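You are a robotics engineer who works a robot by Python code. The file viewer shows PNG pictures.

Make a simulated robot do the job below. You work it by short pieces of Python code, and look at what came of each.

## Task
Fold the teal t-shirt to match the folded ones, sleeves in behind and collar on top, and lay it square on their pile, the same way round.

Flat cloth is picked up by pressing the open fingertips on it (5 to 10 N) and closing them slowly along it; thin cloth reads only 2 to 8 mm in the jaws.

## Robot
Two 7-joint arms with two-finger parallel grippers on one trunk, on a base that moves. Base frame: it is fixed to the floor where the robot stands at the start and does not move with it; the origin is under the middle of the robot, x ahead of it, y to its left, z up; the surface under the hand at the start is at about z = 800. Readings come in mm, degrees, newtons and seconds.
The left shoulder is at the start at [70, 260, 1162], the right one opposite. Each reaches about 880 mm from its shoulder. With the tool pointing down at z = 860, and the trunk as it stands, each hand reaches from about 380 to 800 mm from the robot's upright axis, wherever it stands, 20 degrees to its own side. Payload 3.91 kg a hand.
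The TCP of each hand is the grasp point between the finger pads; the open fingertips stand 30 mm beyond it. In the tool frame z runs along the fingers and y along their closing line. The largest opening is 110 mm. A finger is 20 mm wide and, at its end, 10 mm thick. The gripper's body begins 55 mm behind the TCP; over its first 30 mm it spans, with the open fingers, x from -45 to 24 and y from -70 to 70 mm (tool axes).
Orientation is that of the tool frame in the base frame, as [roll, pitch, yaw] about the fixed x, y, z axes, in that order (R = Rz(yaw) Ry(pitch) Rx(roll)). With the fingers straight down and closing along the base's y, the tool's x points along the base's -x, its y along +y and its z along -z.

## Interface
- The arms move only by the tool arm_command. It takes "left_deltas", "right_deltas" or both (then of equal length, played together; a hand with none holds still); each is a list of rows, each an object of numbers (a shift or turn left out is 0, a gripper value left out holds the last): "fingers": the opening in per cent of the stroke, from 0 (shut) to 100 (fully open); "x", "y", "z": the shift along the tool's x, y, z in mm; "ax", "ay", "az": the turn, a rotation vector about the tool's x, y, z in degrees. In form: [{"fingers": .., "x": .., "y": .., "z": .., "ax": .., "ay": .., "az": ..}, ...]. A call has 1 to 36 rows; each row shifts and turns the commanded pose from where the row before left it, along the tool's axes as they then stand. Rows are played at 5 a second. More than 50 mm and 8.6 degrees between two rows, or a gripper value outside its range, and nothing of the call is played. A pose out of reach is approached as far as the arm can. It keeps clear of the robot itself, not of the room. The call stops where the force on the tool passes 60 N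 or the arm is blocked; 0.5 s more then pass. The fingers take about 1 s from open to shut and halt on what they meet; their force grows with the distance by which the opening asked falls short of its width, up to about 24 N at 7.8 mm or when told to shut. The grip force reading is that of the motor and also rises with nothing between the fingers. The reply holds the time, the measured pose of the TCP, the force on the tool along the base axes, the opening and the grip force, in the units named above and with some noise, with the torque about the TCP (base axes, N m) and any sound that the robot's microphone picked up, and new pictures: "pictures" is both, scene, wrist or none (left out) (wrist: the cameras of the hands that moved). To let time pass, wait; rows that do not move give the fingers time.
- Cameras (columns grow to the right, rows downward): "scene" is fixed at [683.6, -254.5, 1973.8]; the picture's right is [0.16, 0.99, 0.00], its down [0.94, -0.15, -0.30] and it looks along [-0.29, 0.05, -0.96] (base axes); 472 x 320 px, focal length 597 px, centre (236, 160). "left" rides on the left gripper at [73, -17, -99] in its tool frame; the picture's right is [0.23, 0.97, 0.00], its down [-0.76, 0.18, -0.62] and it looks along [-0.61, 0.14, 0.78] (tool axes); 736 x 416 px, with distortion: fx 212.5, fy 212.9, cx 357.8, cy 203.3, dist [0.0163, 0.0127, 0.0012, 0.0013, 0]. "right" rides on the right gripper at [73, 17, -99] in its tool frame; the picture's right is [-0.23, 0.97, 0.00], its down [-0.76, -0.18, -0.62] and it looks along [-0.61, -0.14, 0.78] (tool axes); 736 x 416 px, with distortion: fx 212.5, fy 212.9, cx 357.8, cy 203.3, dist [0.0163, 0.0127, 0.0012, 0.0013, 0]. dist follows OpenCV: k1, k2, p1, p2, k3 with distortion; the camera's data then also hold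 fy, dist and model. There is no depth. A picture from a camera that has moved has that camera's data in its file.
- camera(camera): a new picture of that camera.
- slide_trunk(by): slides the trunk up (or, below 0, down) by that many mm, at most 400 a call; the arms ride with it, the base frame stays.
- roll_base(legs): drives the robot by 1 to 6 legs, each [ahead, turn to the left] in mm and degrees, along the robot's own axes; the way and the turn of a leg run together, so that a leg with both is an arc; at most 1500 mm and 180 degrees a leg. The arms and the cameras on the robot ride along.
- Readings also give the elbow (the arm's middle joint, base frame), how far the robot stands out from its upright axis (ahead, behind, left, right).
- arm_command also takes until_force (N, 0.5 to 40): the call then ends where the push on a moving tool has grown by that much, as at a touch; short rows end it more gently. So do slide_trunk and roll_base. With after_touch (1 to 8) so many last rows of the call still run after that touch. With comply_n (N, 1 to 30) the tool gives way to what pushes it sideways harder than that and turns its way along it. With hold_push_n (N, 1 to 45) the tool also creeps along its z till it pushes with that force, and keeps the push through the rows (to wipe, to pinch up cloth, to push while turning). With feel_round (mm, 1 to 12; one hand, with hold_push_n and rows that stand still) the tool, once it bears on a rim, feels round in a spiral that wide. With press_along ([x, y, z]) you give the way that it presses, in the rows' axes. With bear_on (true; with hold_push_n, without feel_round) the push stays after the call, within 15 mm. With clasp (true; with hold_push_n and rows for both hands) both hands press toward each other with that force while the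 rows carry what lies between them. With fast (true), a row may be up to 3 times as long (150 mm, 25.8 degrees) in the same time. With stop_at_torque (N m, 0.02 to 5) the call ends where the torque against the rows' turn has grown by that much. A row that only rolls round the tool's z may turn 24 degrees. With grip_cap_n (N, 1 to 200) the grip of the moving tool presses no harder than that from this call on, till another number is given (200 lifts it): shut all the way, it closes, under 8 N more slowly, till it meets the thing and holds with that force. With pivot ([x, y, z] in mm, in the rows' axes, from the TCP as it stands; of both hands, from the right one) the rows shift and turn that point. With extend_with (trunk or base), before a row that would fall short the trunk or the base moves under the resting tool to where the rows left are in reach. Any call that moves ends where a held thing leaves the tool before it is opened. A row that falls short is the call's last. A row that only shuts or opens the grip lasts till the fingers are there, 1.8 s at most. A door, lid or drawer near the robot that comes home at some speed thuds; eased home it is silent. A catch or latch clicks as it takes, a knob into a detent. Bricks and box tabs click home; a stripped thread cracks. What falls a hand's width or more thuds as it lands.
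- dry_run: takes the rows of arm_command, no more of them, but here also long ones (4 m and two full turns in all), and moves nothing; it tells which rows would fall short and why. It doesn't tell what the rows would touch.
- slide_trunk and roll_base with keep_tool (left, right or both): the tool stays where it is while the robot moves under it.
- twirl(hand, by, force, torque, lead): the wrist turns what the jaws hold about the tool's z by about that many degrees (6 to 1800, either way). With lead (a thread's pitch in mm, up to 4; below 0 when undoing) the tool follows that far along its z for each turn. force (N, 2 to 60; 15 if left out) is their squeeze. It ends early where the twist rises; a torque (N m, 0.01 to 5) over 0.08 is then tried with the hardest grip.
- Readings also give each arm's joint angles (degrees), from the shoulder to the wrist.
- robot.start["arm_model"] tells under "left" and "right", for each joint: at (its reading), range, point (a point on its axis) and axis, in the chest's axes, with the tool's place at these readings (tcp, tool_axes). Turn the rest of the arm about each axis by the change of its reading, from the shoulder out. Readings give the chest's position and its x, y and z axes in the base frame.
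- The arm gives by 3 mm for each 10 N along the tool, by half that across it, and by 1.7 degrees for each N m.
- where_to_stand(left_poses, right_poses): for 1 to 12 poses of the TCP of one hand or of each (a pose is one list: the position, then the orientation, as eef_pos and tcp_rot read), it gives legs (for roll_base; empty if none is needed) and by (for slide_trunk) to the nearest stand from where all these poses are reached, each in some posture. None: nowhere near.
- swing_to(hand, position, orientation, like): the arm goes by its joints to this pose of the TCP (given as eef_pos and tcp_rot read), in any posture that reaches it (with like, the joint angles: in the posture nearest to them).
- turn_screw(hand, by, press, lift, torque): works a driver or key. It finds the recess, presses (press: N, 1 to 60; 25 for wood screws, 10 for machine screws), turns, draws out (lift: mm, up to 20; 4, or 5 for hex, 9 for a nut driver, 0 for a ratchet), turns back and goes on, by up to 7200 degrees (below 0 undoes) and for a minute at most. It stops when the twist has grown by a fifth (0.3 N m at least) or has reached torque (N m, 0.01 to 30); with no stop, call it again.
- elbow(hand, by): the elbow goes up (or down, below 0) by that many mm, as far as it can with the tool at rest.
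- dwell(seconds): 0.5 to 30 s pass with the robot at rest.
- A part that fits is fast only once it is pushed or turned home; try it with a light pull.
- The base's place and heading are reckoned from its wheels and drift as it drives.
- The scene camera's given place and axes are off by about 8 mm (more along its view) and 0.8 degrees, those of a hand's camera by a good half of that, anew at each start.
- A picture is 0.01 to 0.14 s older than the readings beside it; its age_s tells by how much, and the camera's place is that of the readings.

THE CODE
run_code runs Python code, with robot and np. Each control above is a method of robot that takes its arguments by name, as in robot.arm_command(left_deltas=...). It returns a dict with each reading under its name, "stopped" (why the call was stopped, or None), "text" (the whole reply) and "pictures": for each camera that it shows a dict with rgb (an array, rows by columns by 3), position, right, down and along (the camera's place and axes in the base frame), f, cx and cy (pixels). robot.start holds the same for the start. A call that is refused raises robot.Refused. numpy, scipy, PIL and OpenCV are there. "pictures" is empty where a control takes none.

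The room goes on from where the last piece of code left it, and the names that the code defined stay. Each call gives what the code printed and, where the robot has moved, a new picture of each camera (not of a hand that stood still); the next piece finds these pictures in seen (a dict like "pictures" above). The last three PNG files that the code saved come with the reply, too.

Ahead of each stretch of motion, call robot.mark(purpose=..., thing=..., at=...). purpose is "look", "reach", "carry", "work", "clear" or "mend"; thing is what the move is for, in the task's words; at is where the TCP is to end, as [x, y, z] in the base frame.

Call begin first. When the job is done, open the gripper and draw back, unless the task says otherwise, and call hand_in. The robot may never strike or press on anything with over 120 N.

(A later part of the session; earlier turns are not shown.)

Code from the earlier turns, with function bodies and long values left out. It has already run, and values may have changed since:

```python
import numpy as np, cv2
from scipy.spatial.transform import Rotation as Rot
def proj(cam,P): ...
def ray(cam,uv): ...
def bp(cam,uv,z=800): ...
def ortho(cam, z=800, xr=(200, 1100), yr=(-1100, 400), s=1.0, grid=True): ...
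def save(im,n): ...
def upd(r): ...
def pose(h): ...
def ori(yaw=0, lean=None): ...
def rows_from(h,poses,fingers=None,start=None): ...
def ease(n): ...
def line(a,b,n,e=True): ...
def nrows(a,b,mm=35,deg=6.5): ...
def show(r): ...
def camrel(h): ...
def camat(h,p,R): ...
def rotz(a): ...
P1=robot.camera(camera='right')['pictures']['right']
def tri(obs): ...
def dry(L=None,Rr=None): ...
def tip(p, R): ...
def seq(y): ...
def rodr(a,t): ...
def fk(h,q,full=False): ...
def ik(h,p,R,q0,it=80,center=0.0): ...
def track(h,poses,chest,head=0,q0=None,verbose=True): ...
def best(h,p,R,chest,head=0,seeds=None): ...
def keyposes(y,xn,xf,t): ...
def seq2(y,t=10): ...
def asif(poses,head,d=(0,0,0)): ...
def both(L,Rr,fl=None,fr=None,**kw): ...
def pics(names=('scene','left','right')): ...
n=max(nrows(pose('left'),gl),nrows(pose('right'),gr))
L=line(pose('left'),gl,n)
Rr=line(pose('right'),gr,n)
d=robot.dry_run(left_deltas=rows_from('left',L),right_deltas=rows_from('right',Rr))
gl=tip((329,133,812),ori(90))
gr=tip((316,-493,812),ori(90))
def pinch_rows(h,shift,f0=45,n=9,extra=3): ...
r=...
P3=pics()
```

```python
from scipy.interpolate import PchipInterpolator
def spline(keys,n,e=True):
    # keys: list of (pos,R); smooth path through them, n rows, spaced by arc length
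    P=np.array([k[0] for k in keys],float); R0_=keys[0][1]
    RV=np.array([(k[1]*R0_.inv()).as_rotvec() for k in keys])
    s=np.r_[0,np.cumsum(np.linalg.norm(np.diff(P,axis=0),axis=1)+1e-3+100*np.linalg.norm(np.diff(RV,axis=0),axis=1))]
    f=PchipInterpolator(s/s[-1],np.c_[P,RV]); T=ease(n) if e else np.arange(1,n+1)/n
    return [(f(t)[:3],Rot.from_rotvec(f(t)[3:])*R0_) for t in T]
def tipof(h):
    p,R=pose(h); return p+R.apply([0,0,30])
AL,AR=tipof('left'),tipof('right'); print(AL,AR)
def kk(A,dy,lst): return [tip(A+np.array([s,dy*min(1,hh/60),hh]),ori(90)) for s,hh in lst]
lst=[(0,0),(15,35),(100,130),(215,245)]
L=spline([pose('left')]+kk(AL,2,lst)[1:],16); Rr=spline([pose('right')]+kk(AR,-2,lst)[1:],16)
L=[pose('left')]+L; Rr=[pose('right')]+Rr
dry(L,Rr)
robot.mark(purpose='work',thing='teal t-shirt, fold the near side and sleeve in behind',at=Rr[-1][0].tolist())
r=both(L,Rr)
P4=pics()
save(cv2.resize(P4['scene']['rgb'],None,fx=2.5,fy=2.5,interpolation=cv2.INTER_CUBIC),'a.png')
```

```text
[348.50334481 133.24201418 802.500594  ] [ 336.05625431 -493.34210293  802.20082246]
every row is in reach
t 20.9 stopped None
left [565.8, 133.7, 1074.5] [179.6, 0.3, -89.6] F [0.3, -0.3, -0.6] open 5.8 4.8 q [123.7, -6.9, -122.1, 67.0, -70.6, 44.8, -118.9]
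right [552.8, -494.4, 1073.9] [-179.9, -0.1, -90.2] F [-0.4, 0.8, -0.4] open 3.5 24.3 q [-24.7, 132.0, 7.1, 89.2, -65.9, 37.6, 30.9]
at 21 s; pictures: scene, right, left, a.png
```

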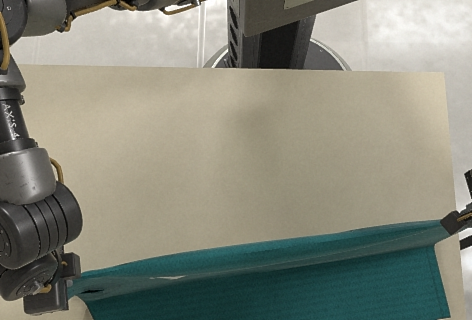

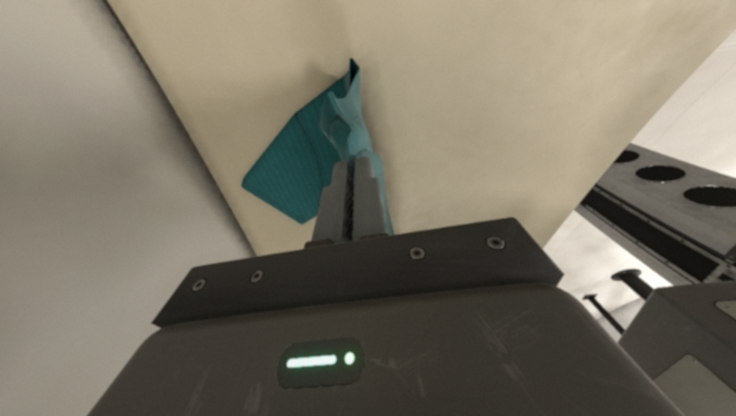

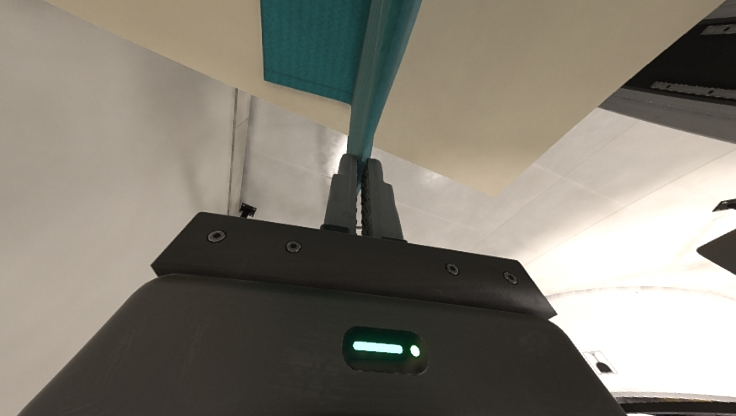

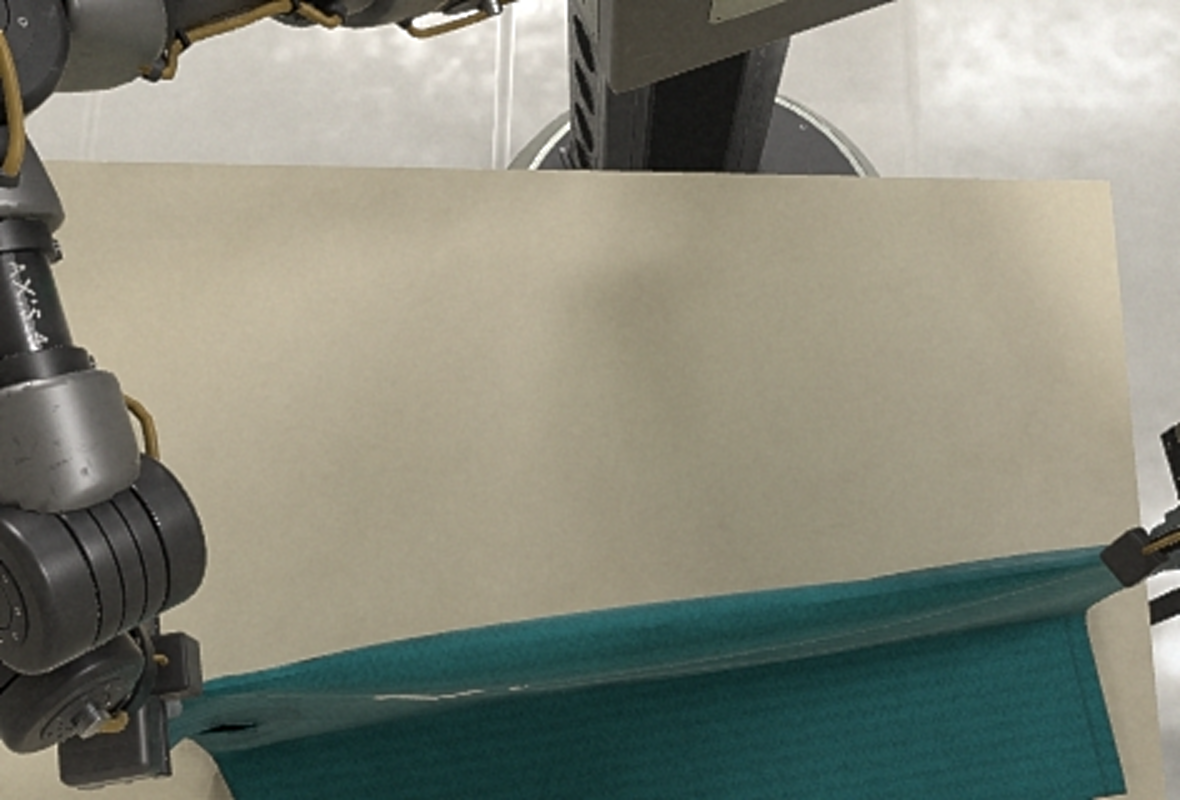

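```python
def zoom(c,box,k,n,gain=1.0):
    u0,v0,u1,v1=box; im=cv2.resize(c['rgb'][v0:v1,u0:u1],None,fx=k,fy=k,interpolation=cv2.INTER_CUBIC)
    save(np.clip(im.astype(float)*gain,0,255).astype(np.uint8),n)
zoom(P4['right'],(220,30,460,270),4,'a.png',1.2)
zoom(P4['left'],(240,0,480,240),4,'b.png',1.4)
c=P4['right']
for z in(800,820,840,860): print(z,bp(c,(353,60),z).round())
print(bp(c,(243,185),802),bp(c,(298,110),802), bp(P4['left'],(264,80),802))
```

```text
800 [ 550. -540.  800.]
820 [ 549. -541.  820.]
840 [ 549. -543.  840.]
860 [ 548. -544.  860.]
[ 825.19139343 -384.00744847  802.        ] [ 654.9276833  -495.32130883  802.        ] [707.69661301 149.71597587 802.        ]
at 21 s; pictures: a.png, b.png
```

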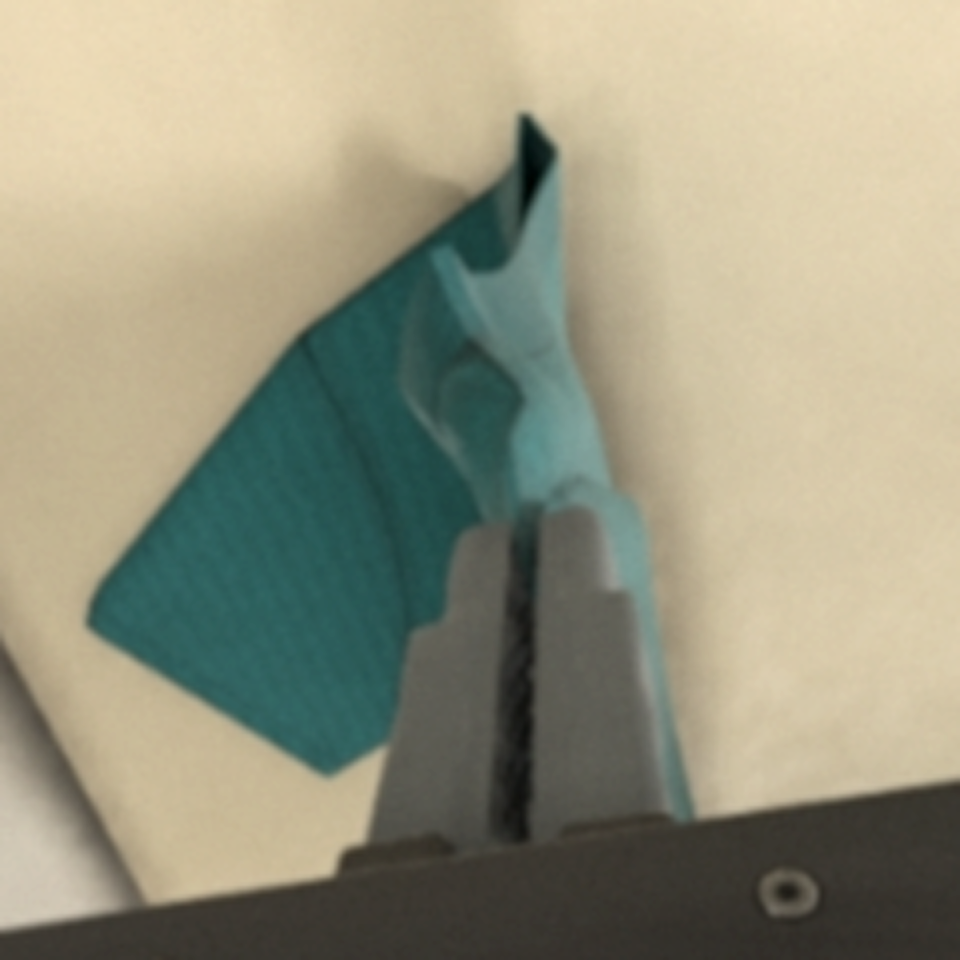

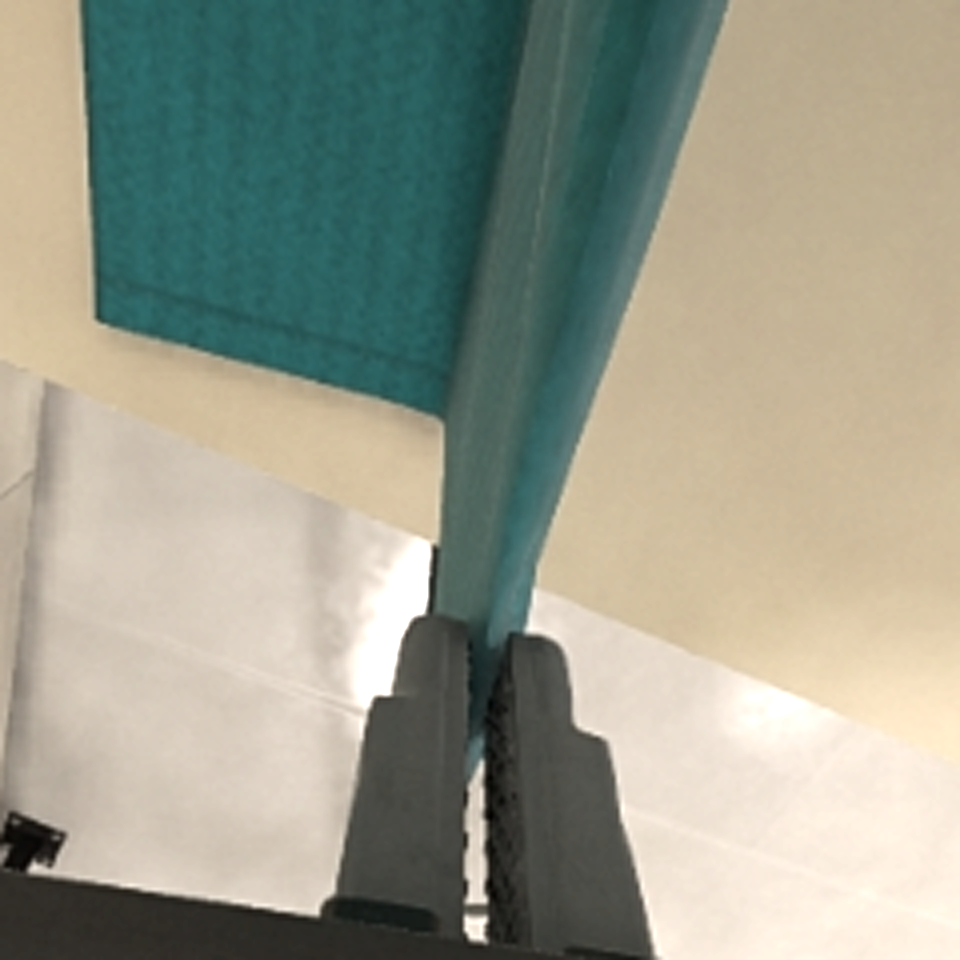

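```python
def kk2(A,dy,lst): return [tip(A+np.array([s,dy,hh]),ori(90,(0,t,0))) for s,hh,t in lst]
lst=[(190,222,0),(92,114,-3),(22,62,-7),(-22,22,-10),(-28,6,-10)]
L=spline([pose('left')]+kk2(AL,2,lst),22); Rr=spline([pose('right')]+kk2(AR,-2,lst),22)
L2=L+kk2(AL,2,[(-40,12,-10),(-46,40,-8),(-20,90,0)]); R2=Rr+kk2(AR,-2,[(-40,12,-10),(-46,40,-8),(-20,90,0)])
d=robot.dry_run(left_deltas=rows_from('left',L2),right_deltas=rows_from('right',R2)); print(d['text'])
if 'every row' in d['text']:
    robot.mark(purpose='work',thing='teal t-shirt, fold the near side and sleeve in behind',at=Rr[-1][0].tolist())
    r=both(L,Rr)
    P5=pics()
    save(ortho(P5['scene'],z=803,yr=(-700,350),xr=(100,750),s=1.3),'a.png')
```

```text
every row is in reach
t 29.8 stopped None
left [316.7, 136.4, 836.7] [-170.0, 0.0, -90.1] F [0.5, -0.4, 1.6] open 4.4 24.4 q [101.5, -2.6, -120.0, 135.8, -65.3, -21.2, -57.6]
right [302.4, -495.6, 839.4] [-170.3, -0.3, -89.9] F [0.9, 0.0, 2.4] open 3.5 23.7 q [25.3, 113.9, -73.3, 135.8, -33.0, -18.2, 28.6]
at 30 s; pictures: scene, right, left, a.png
```

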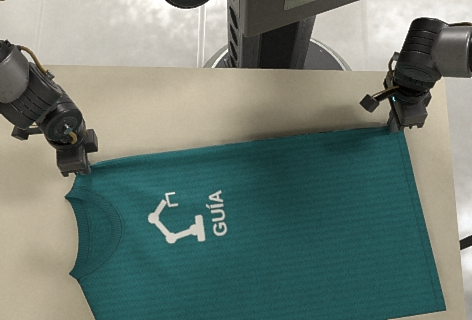

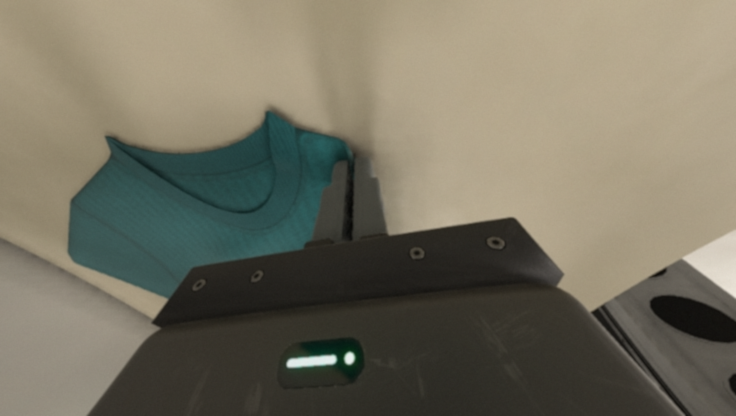

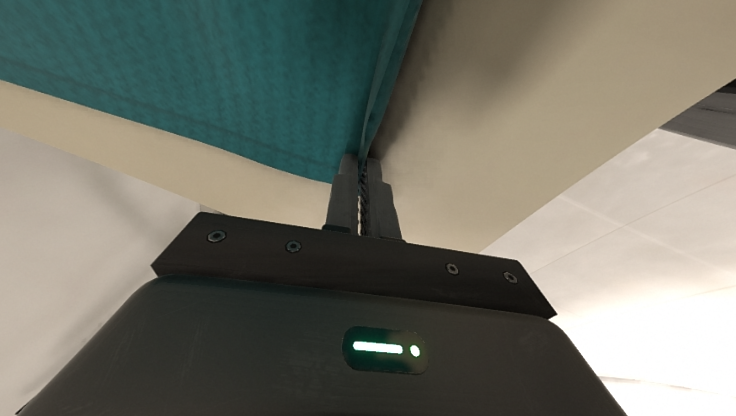

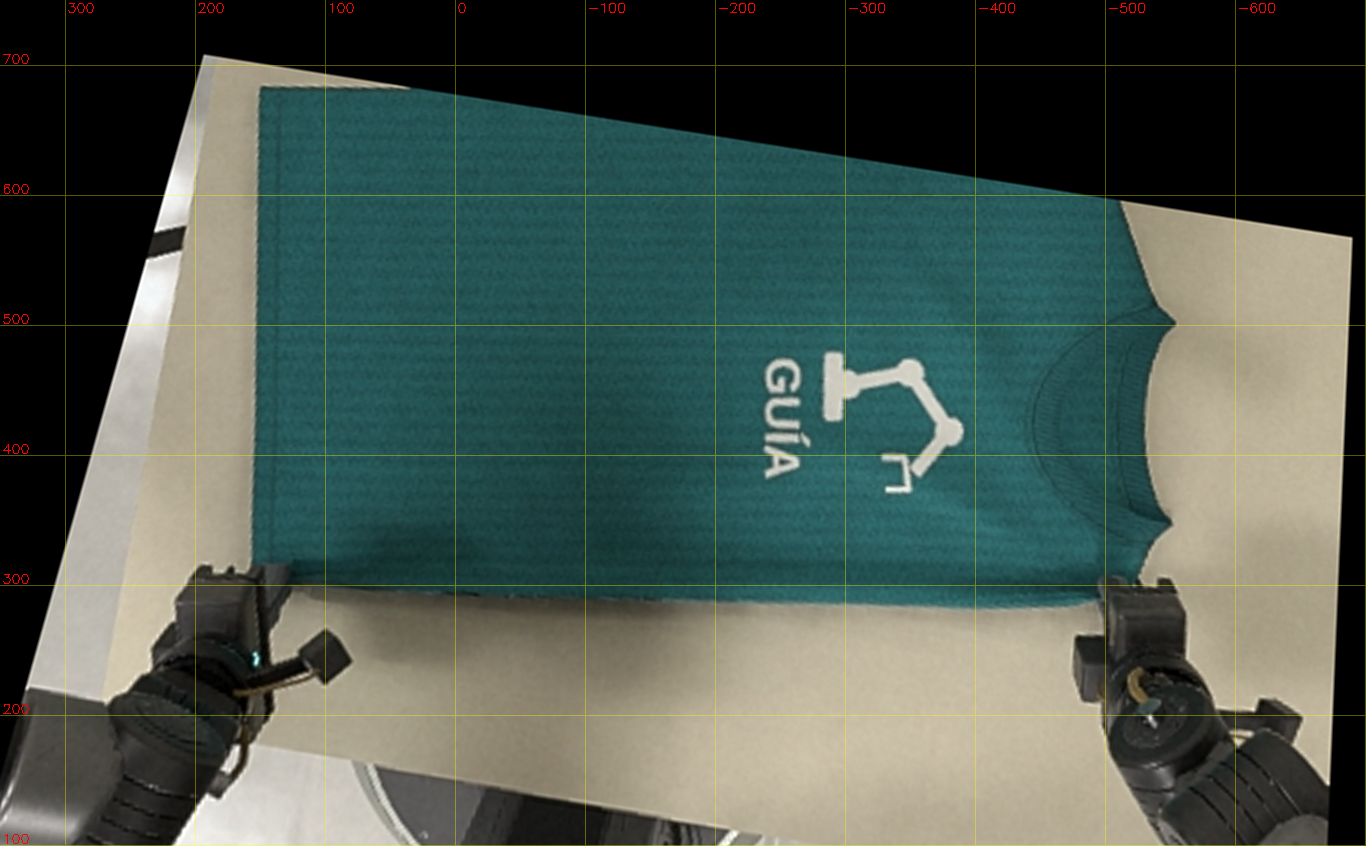

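```python
rel=[(-31,7,-10),(-35,8,-10),(-40,11,-10),(-45,20,-10),(-46,40,-8)]
L=kk2(AL,2,rel); Rr=kk2(AR,-2,rel); f=[10,20,28,32,36]
gl=tip((592,133,870),ori(90)); gr=tip((573,-493,870),ori(90))
L+=spline([L[-1]]+kk2(AL,2,[(-15,75,-4),(100,85,0)])+[gl],10); Rr+=spline([Rr[-1]]+kk2(AR,-2,[(-15,75,-4),(100,85,0)])+[gr],10)
f+=[41,45]+[45]*8
d=robot.dry_run(left_deltas=rows_from('left',L),right_deltas=rows_from('right',Rr)); print(d['text'])
if 'every row' in d['text']:
    robot.mark(purpose='clear',thing='teal t-shirt, near fold',at=Rr[4][0].tolist())
    r=both(L[:5],Rr[:5],f[:5],f[:5])
    robot.mark(purpose='reach',thing='teal t-shirt, far fold line at shoulder and hem',at=gr[0].tolist())
    r=both(L[5:],Rr[5:],f[5:],f[5:])
    P6=pics()
    save(ortho(P6['scene'],z=803,yr=(-700,350),xr=(100,750),s=1.3),'a.png')
    save(ortho(P6['left'],z=803,yr=(-50,300),xr=(230,750),s=1.8),'b.png')
    save(ortho(P6['right'],z=803,yr=(-620,-220),xr=(230,850),s=1.6),'c.png')
```

```text
every row is in reach
t 31.3 stopped None
left [297.6, 135.6, 872.3] [-171.7, 0.0, -90.1] F [0.0, -0.4, -0.3] open 39.6 0.1 q [106.8, -3.0, -115.6, 141.3, -65.3, -15.4, -51.9]
right [285.2, -496.0, 870.6] [-171.9, 0.0, -90.0] F [0.2, -0.5, 0.0] open 40.0 0.1 q [24.6, 119.9, -71.2, 139.1, -34.0, -13.7, 29.9]
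t 33.9 stopped None
left [591.7, 133.1, 899.2] [179.8, -0.1, -90.2] F [-0.4, 0.0, 0.3] open 49.7 0.1 q [104.5, -8.4, -125.8, 62.1, -61.8, 30.1, -117.7]
right [573.7, -492.8, 900.8] [-179.9, 0.2, -90.2] F [0.1, -0.2, 0.3] open 49.9 0.0 q [-48.4, 124.8, 13.7, 88.4, -50.1, 23.4, 37.4]
at 34 s; pictures: scene, right, left, a.png, b.png, c.png
```

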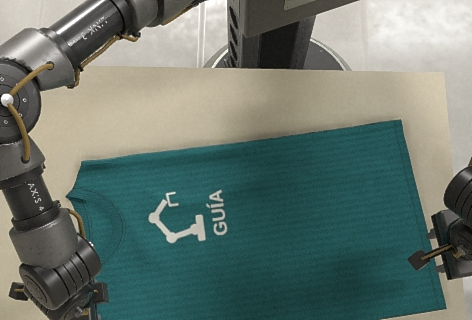

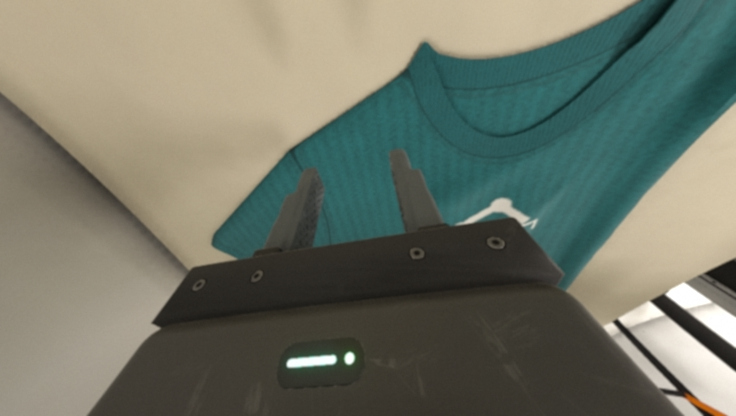

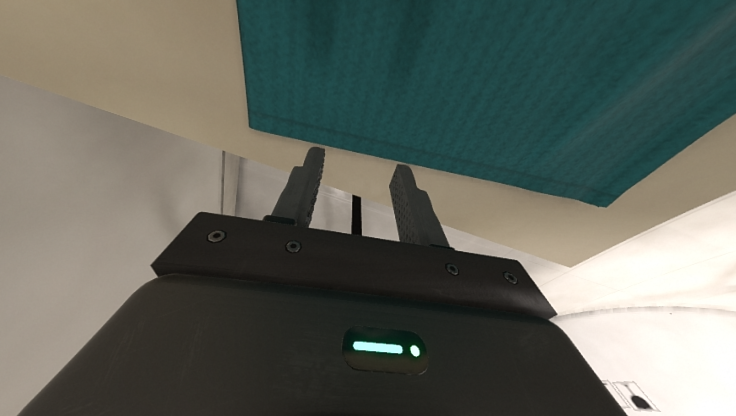

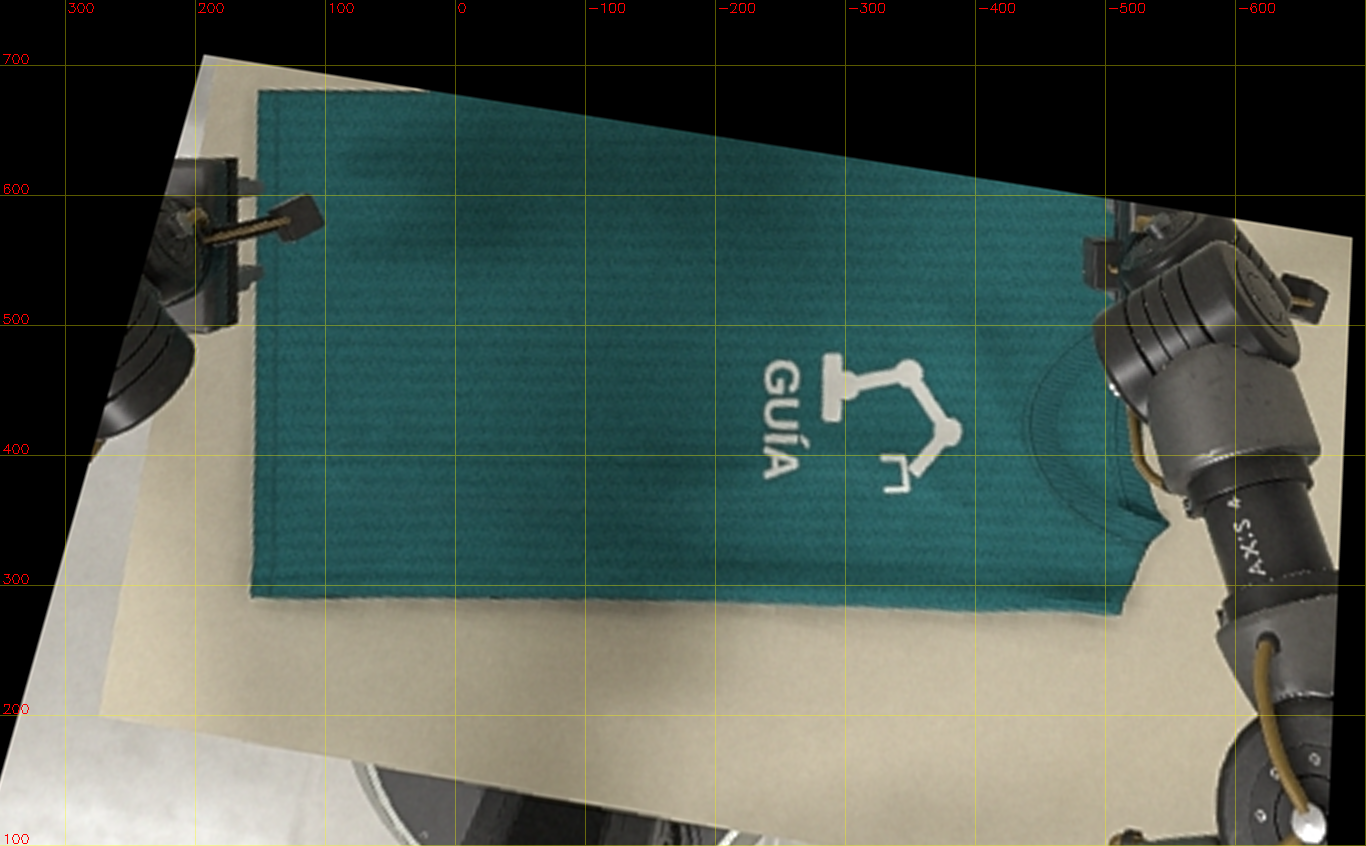

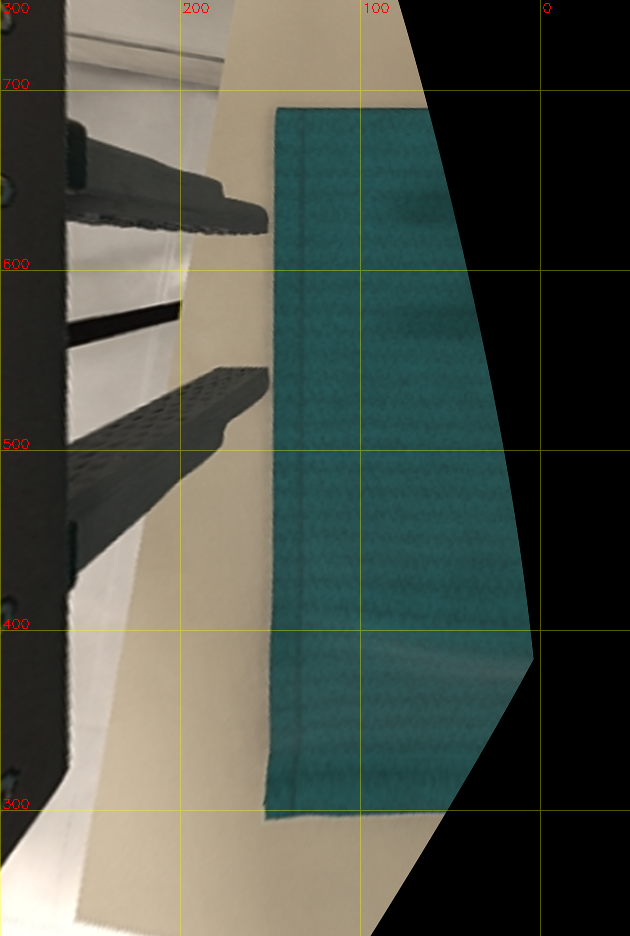

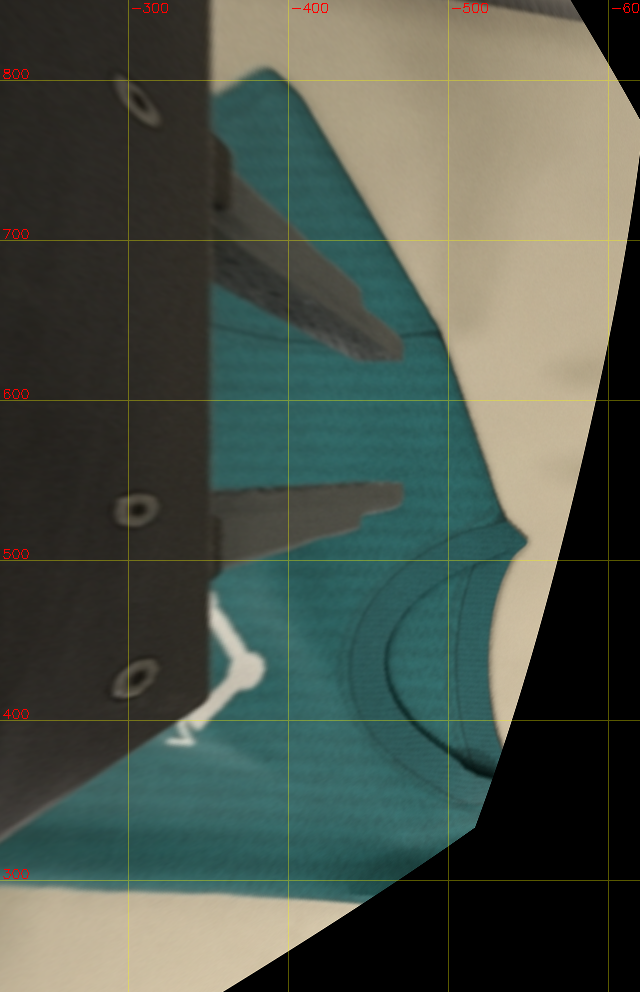

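```python
gl=tip((581,126,808),ori(90)); gr=tip((565,-497,808),ori(90))
L=line(pose('left'),gl,4); Rr=line(pose('right'),gr,4)
d=robot.dry_run(left_deltas=rows_from('left',L+[tip((581,126,800),ori(90))]),right_deltas=rows_from('right',Rr+[tip((565,-497,800),ori(90))])); print(d['text'])
if 'every row' in d['text']:
    robot.mark(purpose='reach',thing='teal t-shirt, pinch the far fold line',at=[543,-497,832])
    r=both(L,Rr)
    r=upd(robot.arm_command(left_deltas=[{'z':0}]*6,right_deltas=[{'z':0}]*6,hold_push_n=8)); show(r)
    if min(r['left_contact_force'][2],r['right_contact_force'][2])>4.5:
        r=upd(robot.arm_command(left_deltas=pinch_rows('left',(-22,0,0)),right_deltas=pinch_rows('right',(-22,0,0)),hold_push_n=8)); show(r)
    P7=pics()
```

```text
every row is in reach
t 35.1 stopped None
left [581.3, 126.0, 837.7] [179.9, 0.0, -89.6] F [0.0, 0.1, -0.1] open 49.7 0.0 q [98.2, -8.9, -126.8, 62.2, -58.7, 24.3, -115.4]
right [564.2, -498.0, 837.6] [-180.0, -0.1, -89.9] F [0.0, 0.4, -0.3] open 49.9 0.1 q [-57.8, 123.3, 15.1, 87.5, -43.4, 18.8, 38.2]
t 36.5 stopped None
left [582.0, 126.5, 832.5] [-179.9, -0.1, -89.6] F [1.0, -0.3, 8.4] open 49.7 0.0 q [97.5, -9.1, -127.2, 61.5, -58.2, 24.0, -115.6]
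right [564.7, -497.7, 832.2] [-179.9, 0.0, -89.9] F [-0.3, -0.6, 7.4] open 49.9 0.1 q [-59.1, 123.5, 15.4, 86.8, -42.6, 18.8, 38.3]
t 39.1 stopped None
left [560.6, 126.2, 832.5] [-179.7, -0.1, -90.0] F [2.4, 0.0, 7.7] open 7.1 4.7 q [98.4, -6.3, -124.8, 69.7, -58.4, 19.5, -112.0]
right [544.3, -496.7, 832.3] [-179.5, 0.1, -89.7] F [2.1, 0.2, 7.8] open 5.3 4.1 q [-55.6, 120.7, 13.8, 91.9, -43.5, 15.1, 38.2]
at 39 s; pictures: scene, right, left
```

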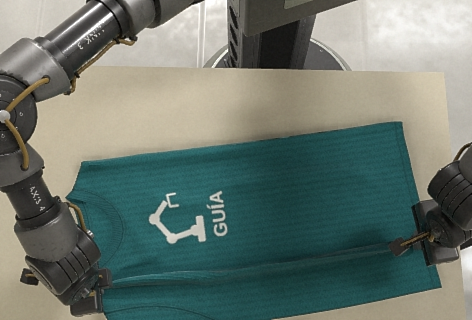

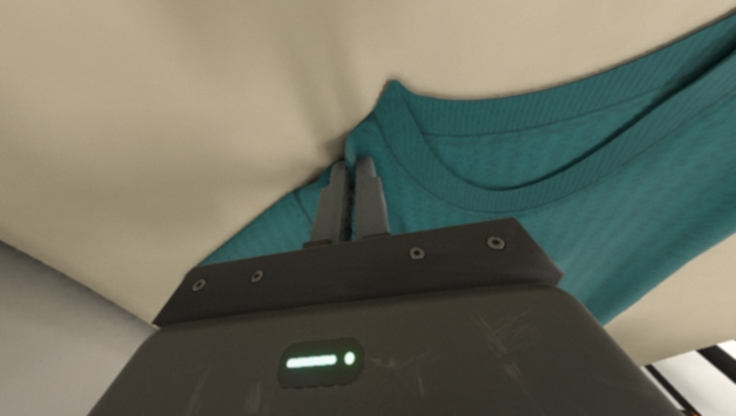

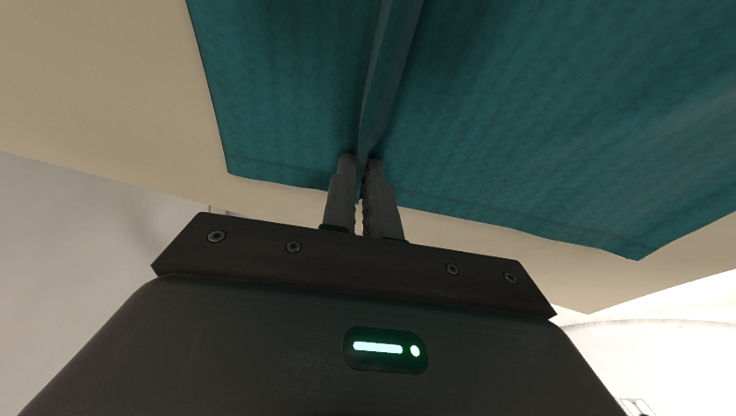

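```python
AL,AR=tipof('left'),tipof('right'); print(AL,AR)
lst=[(-18,35),(-112,130),(-228,240)]
L=spline([pose('left')]+kk(AL,2,lst),16); Rr=spline([pose('right')]+kk(AR,-2,lst),16)
L=[pose('left')]+L; Rr=[pose('right')]+Rr
d=robot.dry_run(left_deltas=rows_from('left',L),right_deltas=rows_from('right',Rr)); print(d['text'])
if 'every row' in d['text']:
    robot.mark(purpose='work',thing='teal t-shirt, fold the far side and sleeve in behind',at=Rr[-1][0].tolist())
    r=both(L,Rr)
    P8=pics()
    zoom(P8['right'],(240,20,480,260),4,'a.png',1.2)
    zoom(P8['scene'],(0,40,472,260),3,'b.png',1.2)
```

```text
[560.75707891 126.14764087 802.50045692] [ 544.56151833 -496.64627211  802.301188  ]
every row is in reach
t 43.7 stopped None
left [333.0, 126.1, 1069.0] [180.0, 0.0, -90.0] F [0.3, -0.5, -0.3] open 4.1 24.0 q [127.4, 10.7, -95.0, 128.5, -67.2, 29.6, -68.8]
right [317.3, -498.0, 1070.9] [179.4, -0.2, -90.1] F [0.2, 0.5, -0.3] open 5.3 3.7 q [28.6, 132.0, -29.1, 132.7, -68.6, 30.2, 38.4]
at 44 s; pictures: scene, right, left, a.png, b.png
```

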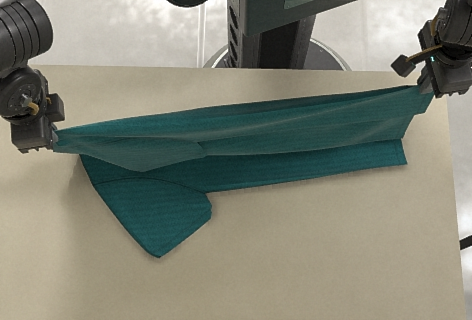

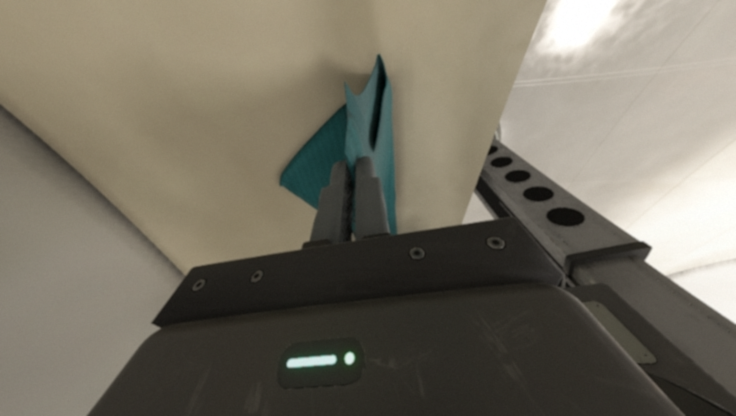

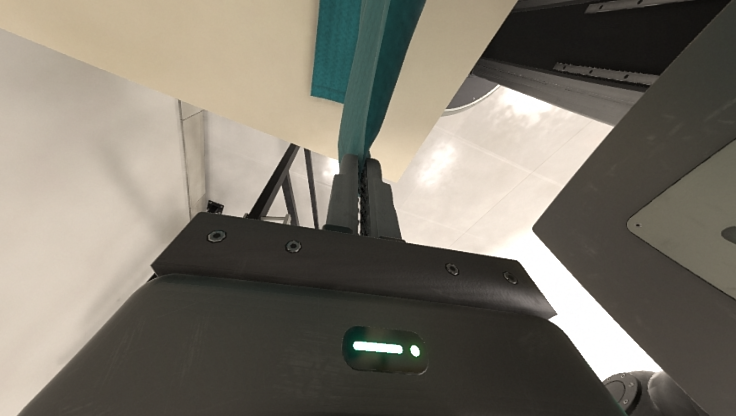

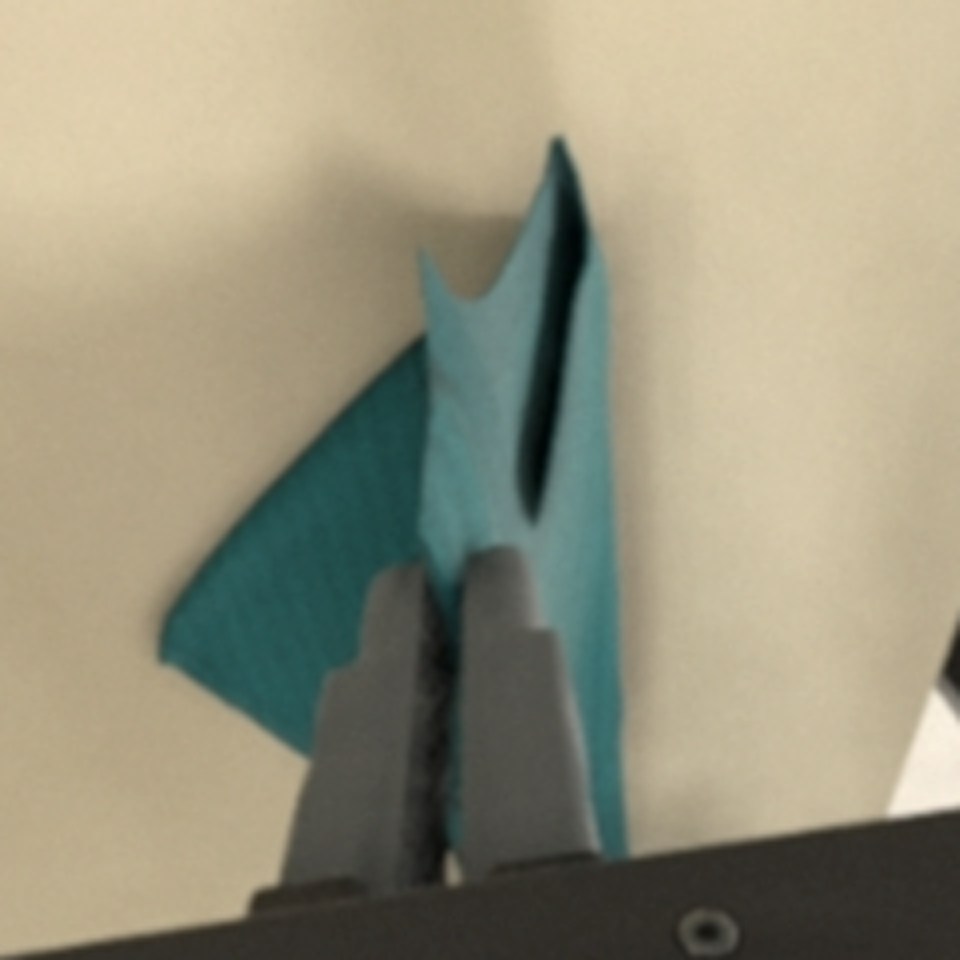

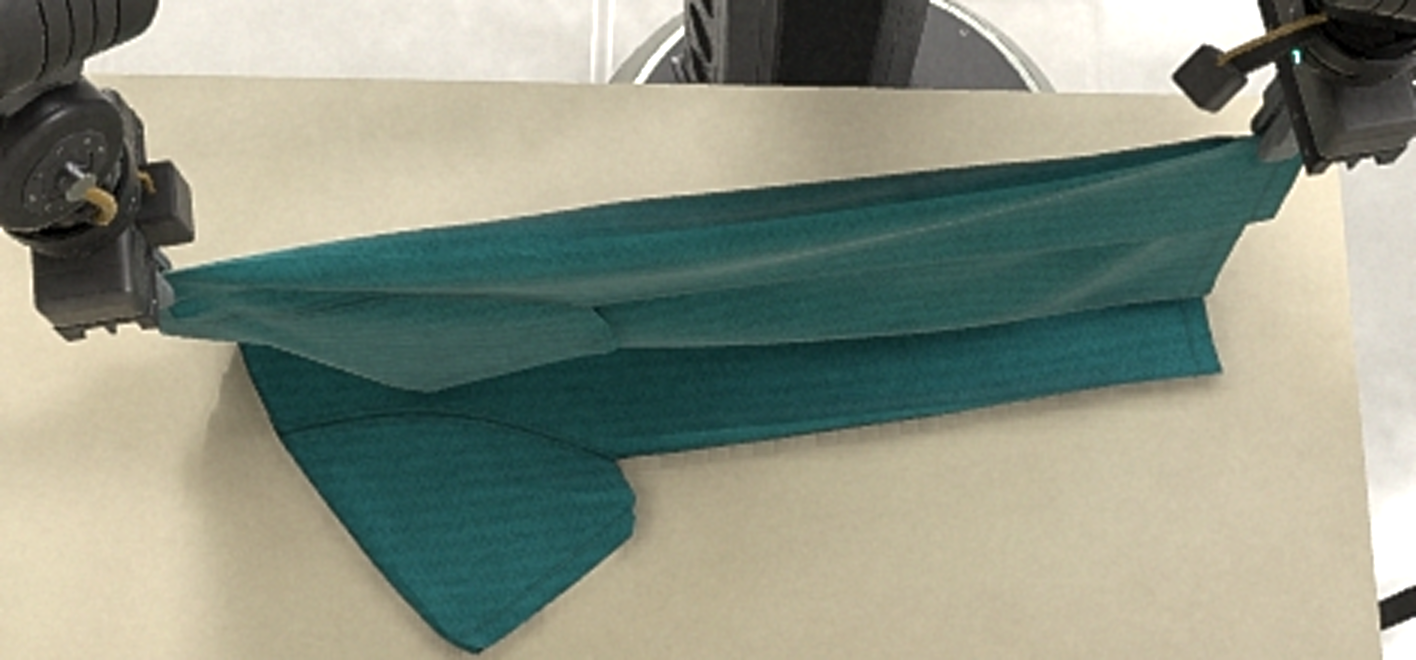

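```python
lst=[(-203,219,0),(-110,118,3),(-42,64,7),(0,22,10),(5,6,10)]
L=spline([pose('left')]+kk2(AL,2,lst),22); Rr=spline([pose('right')]+kk2(AR,-2,lst),22)
rel=[(8,7,10),(12,8,10),(17,11,10),(22,20,10),(23,40,8)]
d=robot.dry_run(left_deltas=rows_from('left',L+kk2(AL,2,rel)),right_deltas=rows_from('right',Rr+kk2(AR,-2,rel))); print(d['text'])
if 'every row' in d['text']:
    robot.mark(purpose='work',thing='teal t-shirt, fold the far side and sleeve in behind',at=Rr[-1][0].tolist())
    r=both(L,Rr)
    P9=pics()
    save(ortho(P9['scene'],z=803,yr=(-700,350),xr=(100,750),s=1.3),'a.png')
```

```text
every row is in reach
t 49.4 stopped None
left [570.3, 130.4, 838.4] [170.0, 0.2, -89.8] F [-0.5, -0.1, 2.6] open 4.1 23.9 q [95.7, -13.7, -130.5, 49.2, -66.1, 38.7, -125.2]
right [554.7, -498.8, 838.8] [170.1, 0.0, -90.0] F [-1.2, 1.0, 0.2] open 5.3 4.4 q [-62.3, 128.9, 14.1, 80.8, -47.1, 30.4, 36.6]
at 49 s; pictures: scene, right, left, a.png
```

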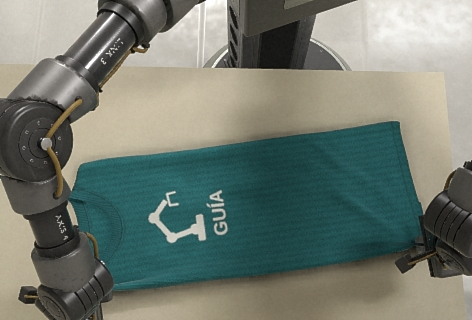

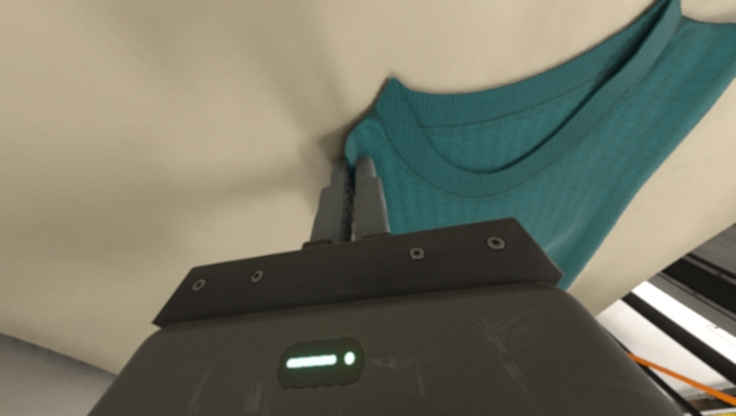

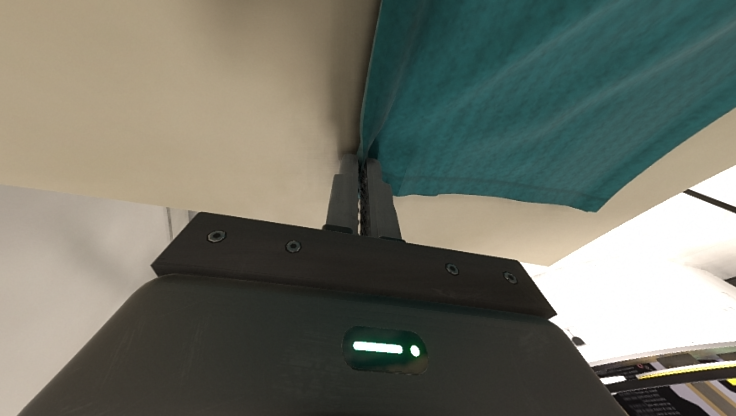

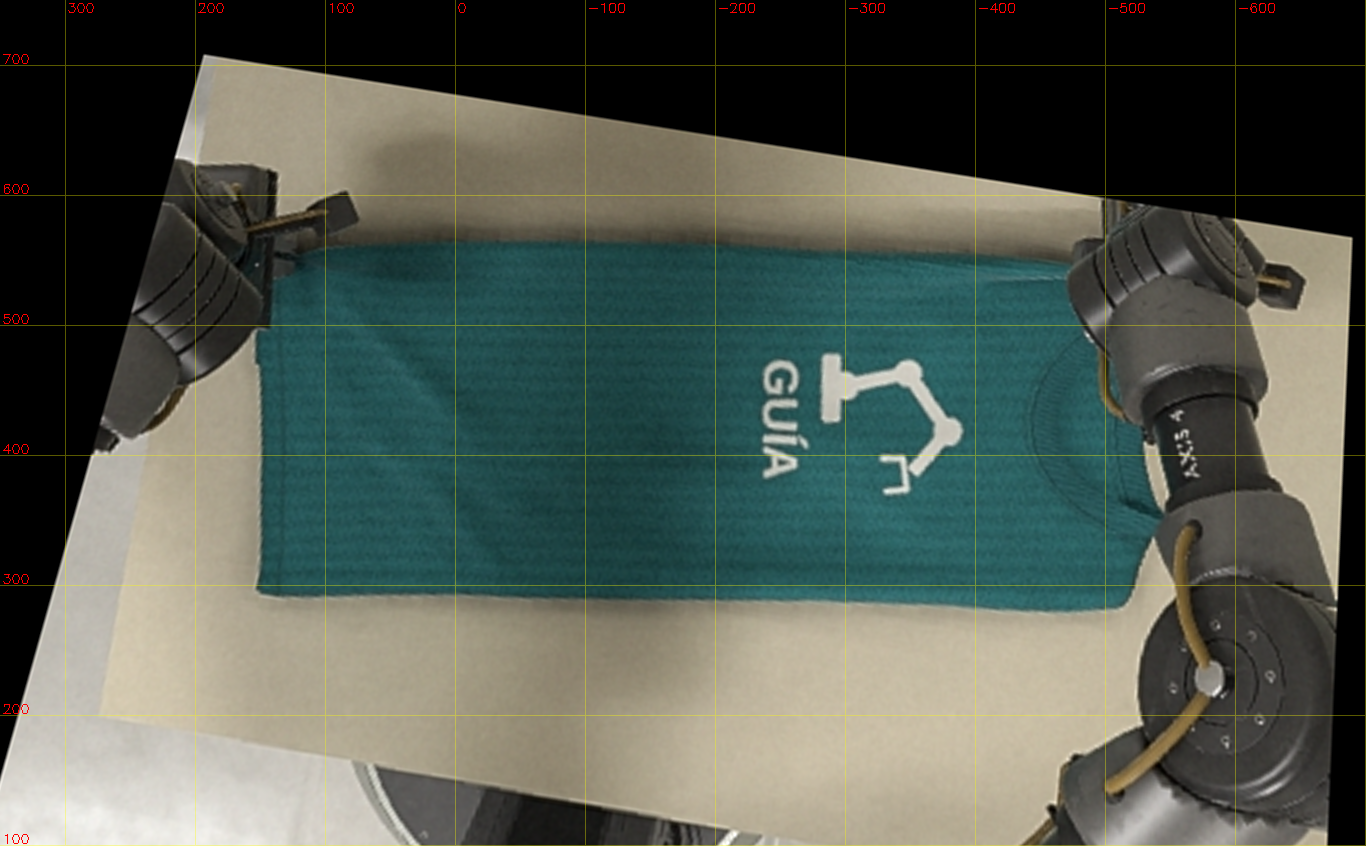

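```python
print('nadir',proj(P1,P1['position']*[1,1,0]),P1['position'])
print('wall foot',[bp(P1,uv,0).round() for uv in[(160,22),(226,165)]])
print('skirting top',[bp(P1,uv,100).round() for uv in[(134,0),(146,25),(180,100),(212,170)]])
print('pole',[[bp(P1,uv,z).round() for z in zs] for uv,zs in[((163,21),(0,400,800)),((40,0),(400,800,1000))]])
print('table right end',[bp(P1,uv,800).round() for uv in[(156,0),(200,110),(240,203)]])
zoom(P6['right'],(536,216,736,416),4,'a.png',1.0)
zoom(P9['right'],(536,196,736,416),4,'b.png',1.0)
zoom(P4['right'],(500,100,736,416),3,'c.png',1.0)
```

```text
nadir [440.38994725  61.61394627] [ 162.  -705.2 1225.5]
wall foot [array([ -345., -2230.,     0.]), array([  519., -2342.,     0.])]
skirting top [array([ -403., -2194.,   100.]), array([ -314., -2214.,   100.]), array([   35., -2294.,   100.]), array([  518., -2381.,   100.])]
pole [[array([ -343., -2204.,     0.]), array([ -178., -1715.,   400.]), array([  -13., -1226.,   800.])], [array([ -351., -2286.,   400.]), array([ -103., -1520.,   800.]), array([   22., -1137.,  1000.])]]
table right end [array([  -40., -1214.,   800.]), array([  144., -1260.,   800.]), array([  412., -1301.,   800.])]
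at 49 s; pictures: a.png, b.png, c.png
```

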